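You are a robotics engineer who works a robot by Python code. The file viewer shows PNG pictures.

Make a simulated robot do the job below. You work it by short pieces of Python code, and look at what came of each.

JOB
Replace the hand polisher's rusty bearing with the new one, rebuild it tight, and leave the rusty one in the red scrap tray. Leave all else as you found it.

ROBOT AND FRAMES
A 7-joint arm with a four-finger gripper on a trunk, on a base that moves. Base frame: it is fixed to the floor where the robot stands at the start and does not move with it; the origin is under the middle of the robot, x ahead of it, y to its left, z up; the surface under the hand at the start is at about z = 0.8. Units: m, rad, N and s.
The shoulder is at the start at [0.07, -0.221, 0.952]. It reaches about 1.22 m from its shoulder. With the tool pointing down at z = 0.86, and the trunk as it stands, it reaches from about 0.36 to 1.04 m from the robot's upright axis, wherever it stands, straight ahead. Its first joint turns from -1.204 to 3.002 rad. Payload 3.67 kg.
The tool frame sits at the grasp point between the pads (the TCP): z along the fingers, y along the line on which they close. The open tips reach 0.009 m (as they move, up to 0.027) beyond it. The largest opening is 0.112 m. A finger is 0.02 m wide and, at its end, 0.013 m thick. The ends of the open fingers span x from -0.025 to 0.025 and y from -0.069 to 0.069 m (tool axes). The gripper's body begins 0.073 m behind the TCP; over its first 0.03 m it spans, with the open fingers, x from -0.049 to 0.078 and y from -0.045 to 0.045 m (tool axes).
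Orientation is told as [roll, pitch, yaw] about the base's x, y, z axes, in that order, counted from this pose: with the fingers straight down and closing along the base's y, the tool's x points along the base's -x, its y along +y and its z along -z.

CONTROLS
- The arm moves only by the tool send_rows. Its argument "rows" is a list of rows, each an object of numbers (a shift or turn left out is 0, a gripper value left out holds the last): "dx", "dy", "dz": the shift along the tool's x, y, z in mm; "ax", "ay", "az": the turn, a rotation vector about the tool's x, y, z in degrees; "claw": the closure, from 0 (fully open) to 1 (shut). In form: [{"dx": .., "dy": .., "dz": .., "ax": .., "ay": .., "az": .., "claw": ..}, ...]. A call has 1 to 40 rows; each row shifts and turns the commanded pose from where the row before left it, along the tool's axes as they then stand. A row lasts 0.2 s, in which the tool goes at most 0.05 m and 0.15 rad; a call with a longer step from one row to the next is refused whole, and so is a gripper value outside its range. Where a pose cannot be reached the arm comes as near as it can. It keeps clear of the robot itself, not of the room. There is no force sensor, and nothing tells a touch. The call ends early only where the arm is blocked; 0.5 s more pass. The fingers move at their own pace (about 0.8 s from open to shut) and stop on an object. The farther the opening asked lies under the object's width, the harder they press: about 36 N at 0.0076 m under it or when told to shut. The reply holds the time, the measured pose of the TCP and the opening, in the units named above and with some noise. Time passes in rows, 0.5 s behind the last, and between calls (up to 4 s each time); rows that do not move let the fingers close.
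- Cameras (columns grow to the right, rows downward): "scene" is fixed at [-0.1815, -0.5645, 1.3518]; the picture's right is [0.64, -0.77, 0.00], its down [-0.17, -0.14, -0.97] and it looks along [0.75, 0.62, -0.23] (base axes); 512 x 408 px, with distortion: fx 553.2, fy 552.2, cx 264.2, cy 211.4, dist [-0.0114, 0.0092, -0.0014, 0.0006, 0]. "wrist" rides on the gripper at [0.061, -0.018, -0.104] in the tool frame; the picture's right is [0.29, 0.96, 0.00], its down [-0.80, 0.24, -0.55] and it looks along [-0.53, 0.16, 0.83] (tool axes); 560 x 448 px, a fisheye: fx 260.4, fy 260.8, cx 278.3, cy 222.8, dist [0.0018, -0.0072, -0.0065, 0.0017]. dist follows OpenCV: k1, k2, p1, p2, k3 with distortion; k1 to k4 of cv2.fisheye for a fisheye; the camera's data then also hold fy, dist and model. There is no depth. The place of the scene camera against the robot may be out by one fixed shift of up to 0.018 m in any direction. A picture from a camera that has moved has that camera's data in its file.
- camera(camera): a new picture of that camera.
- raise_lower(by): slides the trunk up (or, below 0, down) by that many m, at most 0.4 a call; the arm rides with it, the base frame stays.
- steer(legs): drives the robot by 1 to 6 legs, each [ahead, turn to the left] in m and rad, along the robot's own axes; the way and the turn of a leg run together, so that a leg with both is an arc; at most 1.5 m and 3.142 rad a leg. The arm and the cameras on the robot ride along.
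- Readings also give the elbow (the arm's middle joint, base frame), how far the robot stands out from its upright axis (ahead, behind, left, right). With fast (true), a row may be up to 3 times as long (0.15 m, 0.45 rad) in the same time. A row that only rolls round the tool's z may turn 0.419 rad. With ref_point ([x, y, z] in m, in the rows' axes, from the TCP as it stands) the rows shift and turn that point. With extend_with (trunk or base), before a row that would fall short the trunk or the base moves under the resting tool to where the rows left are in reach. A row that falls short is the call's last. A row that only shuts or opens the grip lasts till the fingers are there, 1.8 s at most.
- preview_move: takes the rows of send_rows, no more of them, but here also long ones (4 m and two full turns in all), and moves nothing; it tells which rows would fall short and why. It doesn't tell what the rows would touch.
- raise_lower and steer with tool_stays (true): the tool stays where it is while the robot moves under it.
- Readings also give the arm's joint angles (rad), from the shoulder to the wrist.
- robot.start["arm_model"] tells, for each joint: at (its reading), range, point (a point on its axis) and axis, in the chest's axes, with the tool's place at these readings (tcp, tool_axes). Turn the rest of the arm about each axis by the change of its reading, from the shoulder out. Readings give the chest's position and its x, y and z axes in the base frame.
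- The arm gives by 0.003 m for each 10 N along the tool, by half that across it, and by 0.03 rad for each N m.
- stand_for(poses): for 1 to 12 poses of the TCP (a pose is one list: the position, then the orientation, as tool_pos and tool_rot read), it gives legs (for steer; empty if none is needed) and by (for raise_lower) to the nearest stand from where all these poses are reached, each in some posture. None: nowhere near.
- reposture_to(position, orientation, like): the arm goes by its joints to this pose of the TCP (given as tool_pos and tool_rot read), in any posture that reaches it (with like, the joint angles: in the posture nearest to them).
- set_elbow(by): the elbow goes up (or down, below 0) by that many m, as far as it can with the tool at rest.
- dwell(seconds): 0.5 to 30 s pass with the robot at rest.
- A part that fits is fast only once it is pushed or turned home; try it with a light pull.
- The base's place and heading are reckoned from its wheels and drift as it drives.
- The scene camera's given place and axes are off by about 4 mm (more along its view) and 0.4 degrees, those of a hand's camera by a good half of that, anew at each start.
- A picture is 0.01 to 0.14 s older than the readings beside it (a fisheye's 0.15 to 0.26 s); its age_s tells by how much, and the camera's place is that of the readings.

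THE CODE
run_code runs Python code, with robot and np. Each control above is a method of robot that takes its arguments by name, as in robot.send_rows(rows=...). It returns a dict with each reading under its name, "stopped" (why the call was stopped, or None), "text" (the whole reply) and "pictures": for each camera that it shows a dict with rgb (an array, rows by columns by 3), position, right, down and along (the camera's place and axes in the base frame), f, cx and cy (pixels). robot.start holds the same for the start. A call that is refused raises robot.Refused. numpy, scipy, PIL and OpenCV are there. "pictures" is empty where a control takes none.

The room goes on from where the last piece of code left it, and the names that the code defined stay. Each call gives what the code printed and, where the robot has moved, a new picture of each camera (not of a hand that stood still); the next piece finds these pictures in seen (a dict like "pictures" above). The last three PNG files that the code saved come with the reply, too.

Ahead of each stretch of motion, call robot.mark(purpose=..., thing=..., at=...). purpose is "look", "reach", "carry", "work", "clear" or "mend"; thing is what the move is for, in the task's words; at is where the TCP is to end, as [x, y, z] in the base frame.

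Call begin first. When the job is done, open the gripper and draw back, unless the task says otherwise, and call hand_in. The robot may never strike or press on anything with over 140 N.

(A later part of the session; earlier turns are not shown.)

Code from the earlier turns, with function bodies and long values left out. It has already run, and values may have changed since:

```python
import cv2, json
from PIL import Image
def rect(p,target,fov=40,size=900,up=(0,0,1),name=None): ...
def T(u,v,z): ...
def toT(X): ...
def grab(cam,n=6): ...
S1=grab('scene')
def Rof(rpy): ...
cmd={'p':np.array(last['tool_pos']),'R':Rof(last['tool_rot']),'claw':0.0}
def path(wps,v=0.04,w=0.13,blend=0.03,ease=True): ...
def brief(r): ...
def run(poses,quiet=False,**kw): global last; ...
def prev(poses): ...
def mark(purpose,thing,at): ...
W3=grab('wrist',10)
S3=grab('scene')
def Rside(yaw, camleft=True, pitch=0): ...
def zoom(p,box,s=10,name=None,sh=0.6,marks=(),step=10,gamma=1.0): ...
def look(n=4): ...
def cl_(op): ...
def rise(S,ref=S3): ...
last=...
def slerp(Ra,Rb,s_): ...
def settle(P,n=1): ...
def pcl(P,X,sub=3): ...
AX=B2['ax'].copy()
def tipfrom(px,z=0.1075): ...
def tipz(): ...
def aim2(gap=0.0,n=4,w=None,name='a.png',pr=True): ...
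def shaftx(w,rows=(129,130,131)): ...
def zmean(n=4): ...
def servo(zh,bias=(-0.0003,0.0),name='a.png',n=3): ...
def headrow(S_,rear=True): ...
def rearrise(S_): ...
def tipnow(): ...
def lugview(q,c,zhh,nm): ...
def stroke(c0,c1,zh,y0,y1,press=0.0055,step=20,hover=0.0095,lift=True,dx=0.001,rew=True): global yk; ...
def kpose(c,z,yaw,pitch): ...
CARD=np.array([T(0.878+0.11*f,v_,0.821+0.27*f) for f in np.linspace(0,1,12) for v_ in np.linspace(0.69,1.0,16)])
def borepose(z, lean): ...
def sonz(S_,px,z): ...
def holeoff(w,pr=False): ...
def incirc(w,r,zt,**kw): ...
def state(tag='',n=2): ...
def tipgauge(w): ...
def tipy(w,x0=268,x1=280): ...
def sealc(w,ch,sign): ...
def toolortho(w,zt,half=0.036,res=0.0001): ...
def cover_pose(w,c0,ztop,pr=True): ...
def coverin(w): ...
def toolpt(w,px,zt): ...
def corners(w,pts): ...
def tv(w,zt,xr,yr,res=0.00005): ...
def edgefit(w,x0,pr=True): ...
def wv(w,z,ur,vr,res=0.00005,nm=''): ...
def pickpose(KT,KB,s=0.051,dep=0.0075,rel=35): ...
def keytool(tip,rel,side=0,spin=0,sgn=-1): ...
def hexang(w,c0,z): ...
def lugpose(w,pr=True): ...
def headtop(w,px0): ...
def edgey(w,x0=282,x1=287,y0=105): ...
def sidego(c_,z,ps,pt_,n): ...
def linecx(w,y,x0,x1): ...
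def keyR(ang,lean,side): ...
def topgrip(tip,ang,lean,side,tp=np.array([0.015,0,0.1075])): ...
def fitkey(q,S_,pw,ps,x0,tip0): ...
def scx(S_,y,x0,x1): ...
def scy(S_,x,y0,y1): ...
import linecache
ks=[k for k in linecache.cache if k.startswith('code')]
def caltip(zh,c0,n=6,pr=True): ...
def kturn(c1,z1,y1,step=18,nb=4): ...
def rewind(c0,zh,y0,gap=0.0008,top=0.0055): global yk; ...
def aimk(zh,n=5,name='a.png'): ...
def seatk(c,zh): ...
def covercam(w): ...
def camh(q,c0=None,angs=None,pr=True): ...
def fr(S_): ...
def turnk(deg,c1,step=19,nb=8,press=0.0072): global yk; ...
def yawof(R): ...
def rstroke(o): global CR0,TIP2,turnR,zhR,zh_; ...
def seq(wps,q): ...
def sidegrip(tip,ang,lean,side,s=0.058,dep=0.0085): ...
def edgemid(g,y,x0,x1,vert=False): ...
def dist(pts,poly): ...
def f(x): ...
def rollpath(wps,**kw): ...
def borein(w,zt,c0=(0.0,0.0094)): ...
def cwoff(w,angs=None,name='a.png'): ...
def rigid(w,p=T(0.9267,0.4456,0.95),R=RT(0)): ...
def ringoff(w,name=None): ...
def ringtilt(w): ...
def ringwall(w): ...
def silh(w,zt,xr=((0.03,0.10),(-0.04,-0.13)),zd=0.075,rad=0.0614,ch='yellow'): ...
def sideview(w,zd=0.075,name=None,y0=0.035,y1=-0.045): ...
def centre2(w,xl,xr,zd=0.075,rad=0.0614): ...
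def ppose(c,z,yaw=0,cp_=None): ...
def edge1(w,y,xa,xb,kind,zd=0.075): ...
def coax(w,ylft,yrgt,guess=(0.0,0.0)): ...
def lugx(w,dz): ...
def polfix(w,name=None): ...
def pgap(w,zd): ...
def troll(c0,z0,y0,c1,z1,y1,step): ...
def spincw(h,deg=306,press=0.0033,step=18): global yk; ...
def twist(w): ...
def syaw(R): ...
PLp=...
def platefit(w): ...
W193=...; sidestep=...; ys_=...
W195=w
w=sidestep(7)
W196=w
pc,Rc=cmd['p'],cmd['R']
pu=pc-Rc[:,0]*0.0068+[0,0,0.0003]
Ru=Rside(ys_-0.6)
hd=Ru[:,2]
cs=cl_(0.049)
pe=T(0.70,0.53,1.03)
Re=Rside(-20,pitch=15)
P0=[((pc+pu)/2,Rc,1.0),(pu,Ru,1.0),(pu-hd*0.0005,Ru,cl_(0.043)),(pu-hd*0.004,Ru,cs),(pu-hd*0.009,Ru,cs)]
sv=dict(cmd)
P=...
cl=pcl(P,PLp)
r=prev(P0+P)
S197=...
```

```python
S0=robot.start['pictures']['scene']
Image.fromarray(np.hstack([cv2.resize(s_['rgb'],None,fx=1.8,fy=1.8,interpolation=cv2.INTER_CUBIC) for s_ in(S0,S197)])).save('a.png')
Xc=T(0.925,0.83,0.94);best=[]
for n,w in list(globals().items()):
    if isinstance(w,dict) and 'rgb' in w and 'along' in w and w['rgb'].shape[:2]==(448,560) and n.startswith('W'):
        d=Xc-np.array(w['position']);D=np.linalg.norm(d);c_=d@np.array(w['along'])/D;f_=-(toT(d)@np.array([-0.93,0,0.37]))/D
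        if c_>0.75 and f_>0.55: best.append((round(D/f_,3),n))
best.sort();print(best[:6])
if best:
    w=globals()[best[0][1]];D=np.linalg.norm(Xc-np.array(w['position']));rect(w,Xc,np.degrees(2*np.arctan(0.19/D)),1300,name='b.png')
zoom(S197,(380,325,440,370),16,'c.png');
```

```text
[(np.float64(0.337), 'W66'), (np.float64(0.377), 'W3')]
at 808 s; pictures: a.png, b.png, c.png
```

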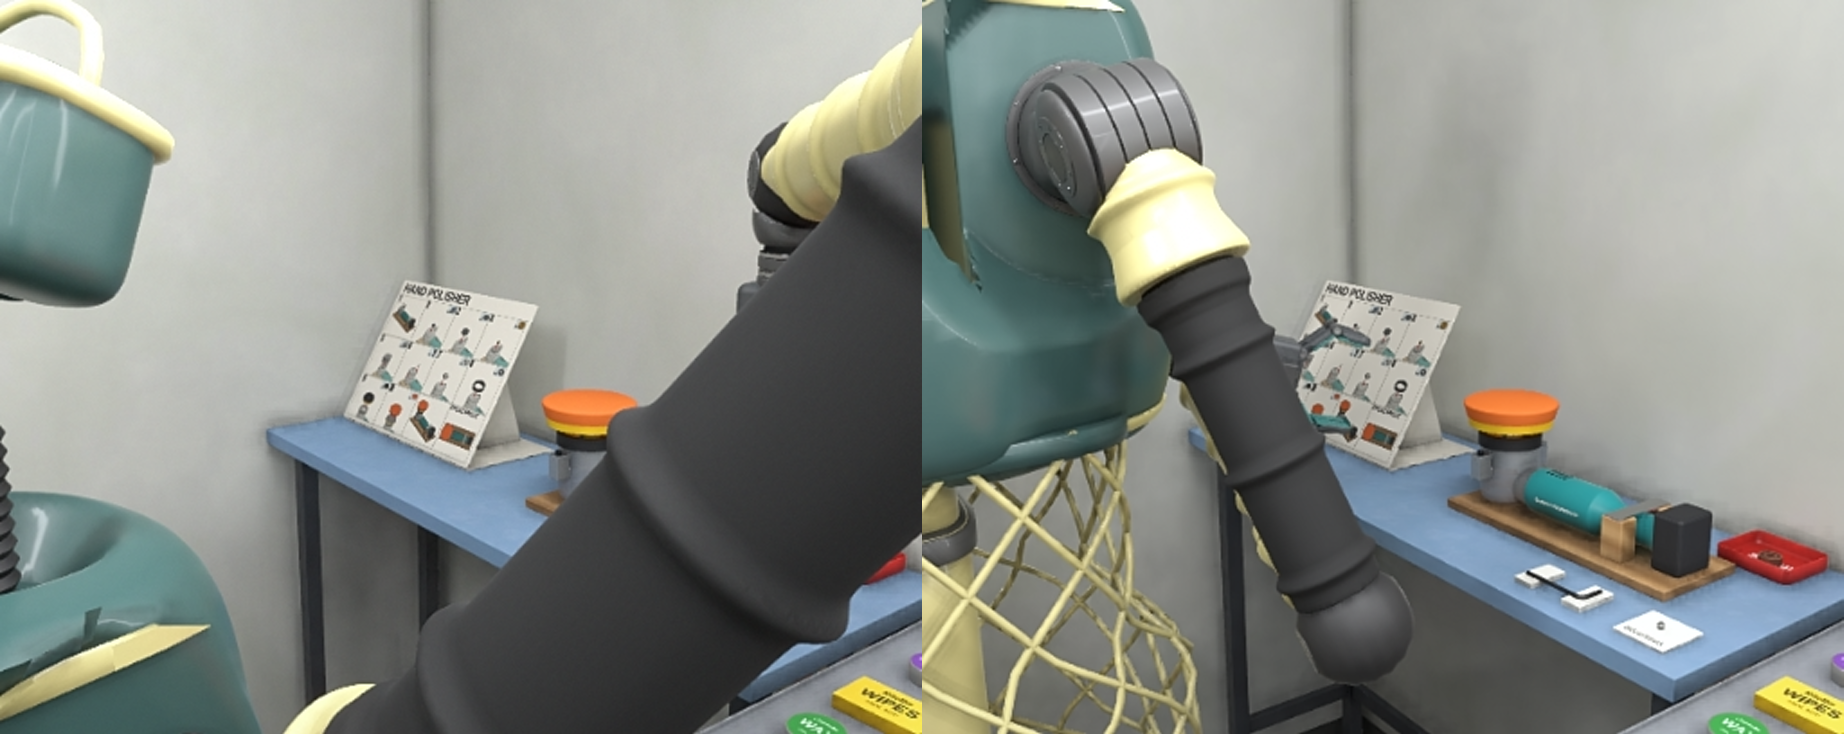

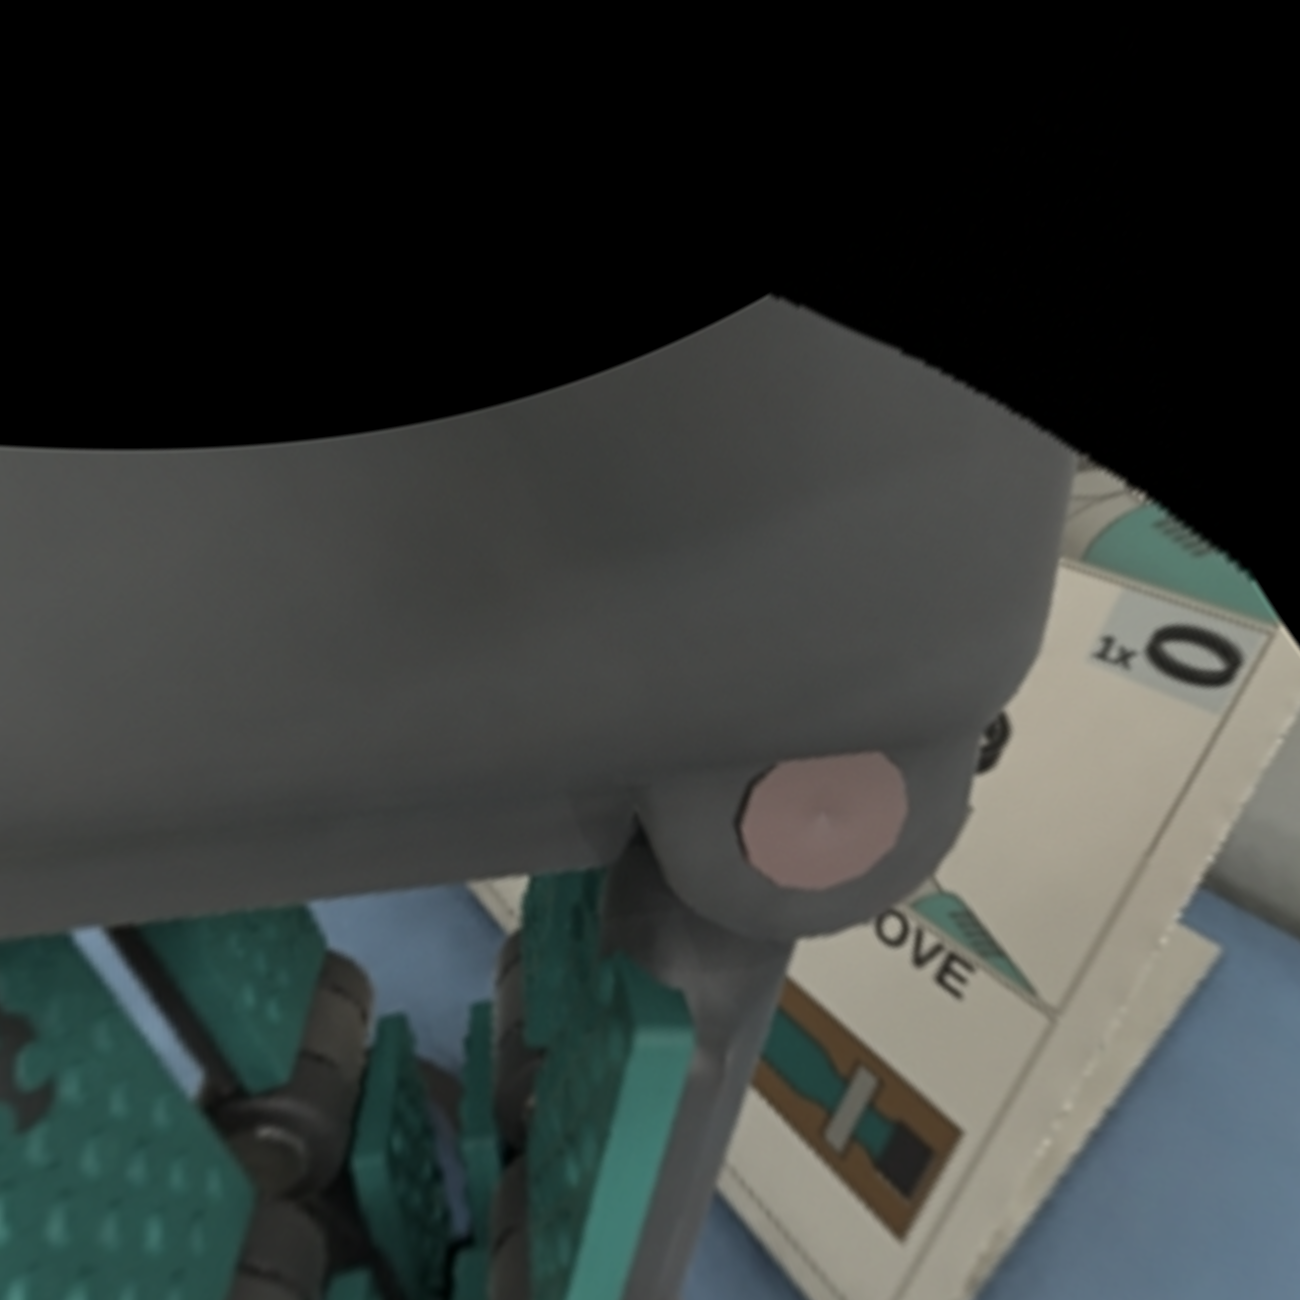

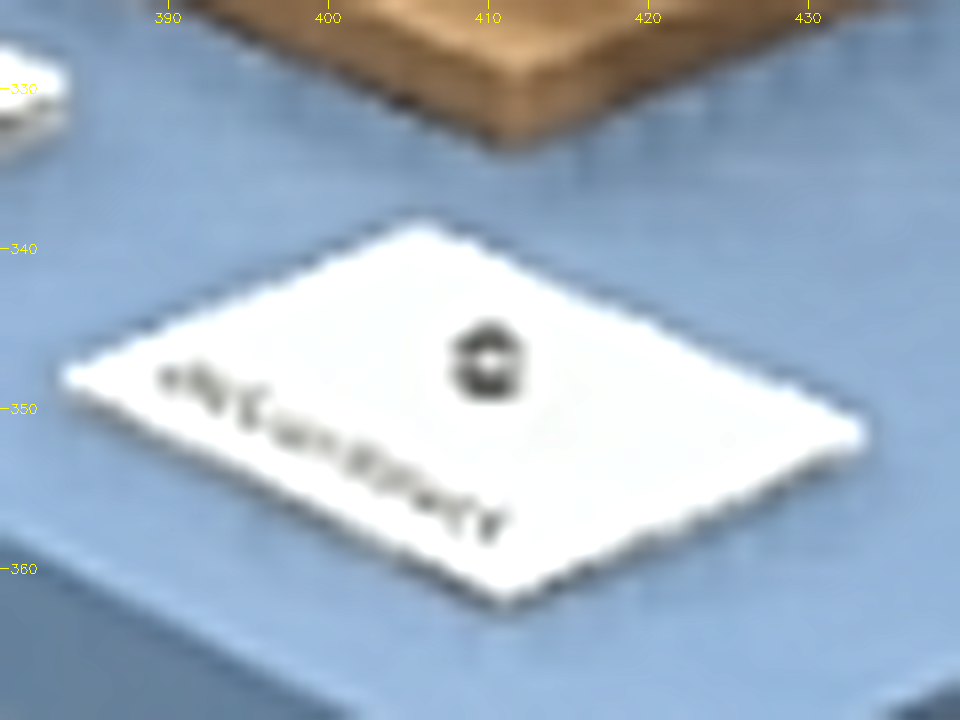

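```python
w=W3;D=np.linalg.norm(Xc-np.array(w['position']));rect(w,Xc,np.degrees(2*np.arctan(0.18/D)),1400,name='b.png');
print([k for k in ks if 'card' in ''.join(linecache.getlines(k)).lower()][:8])
```

```text
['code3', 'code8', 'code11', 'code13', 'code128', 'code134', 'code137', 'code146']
at 808 s; pictures: b.png
```

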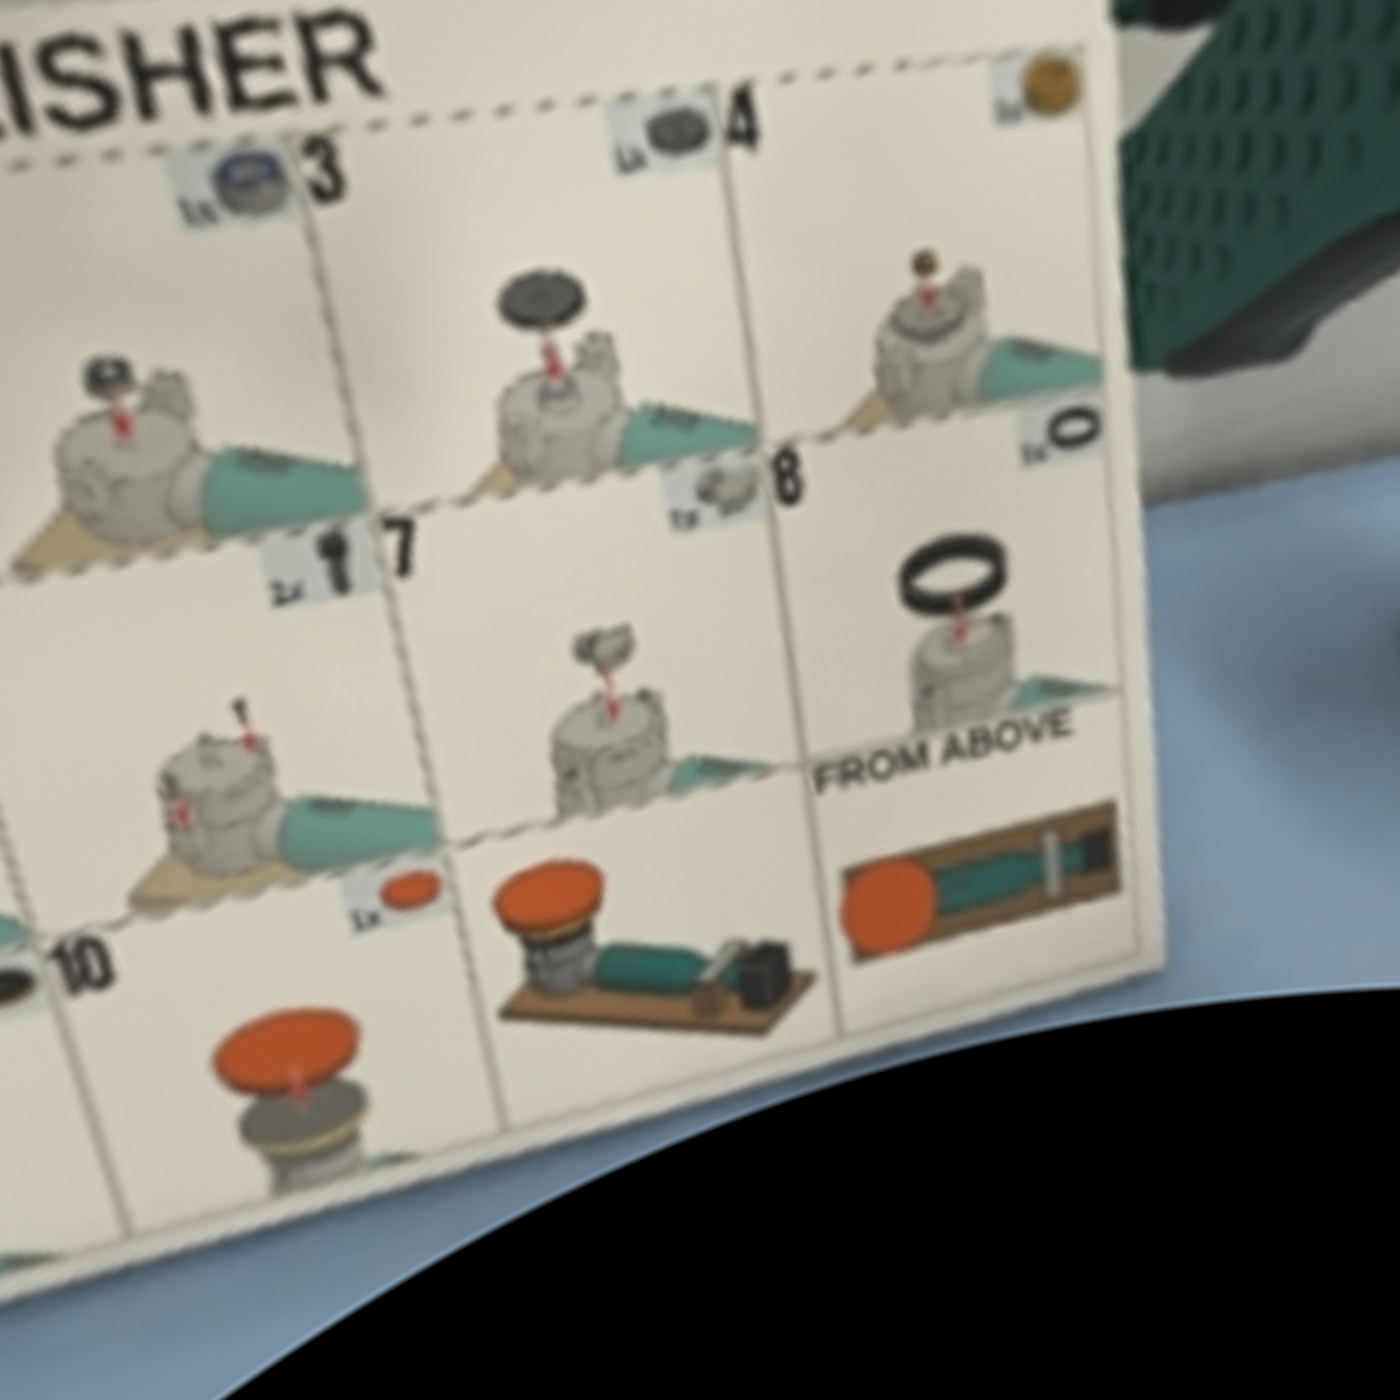

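Request:
hand_in()

```text
Handed in.
```

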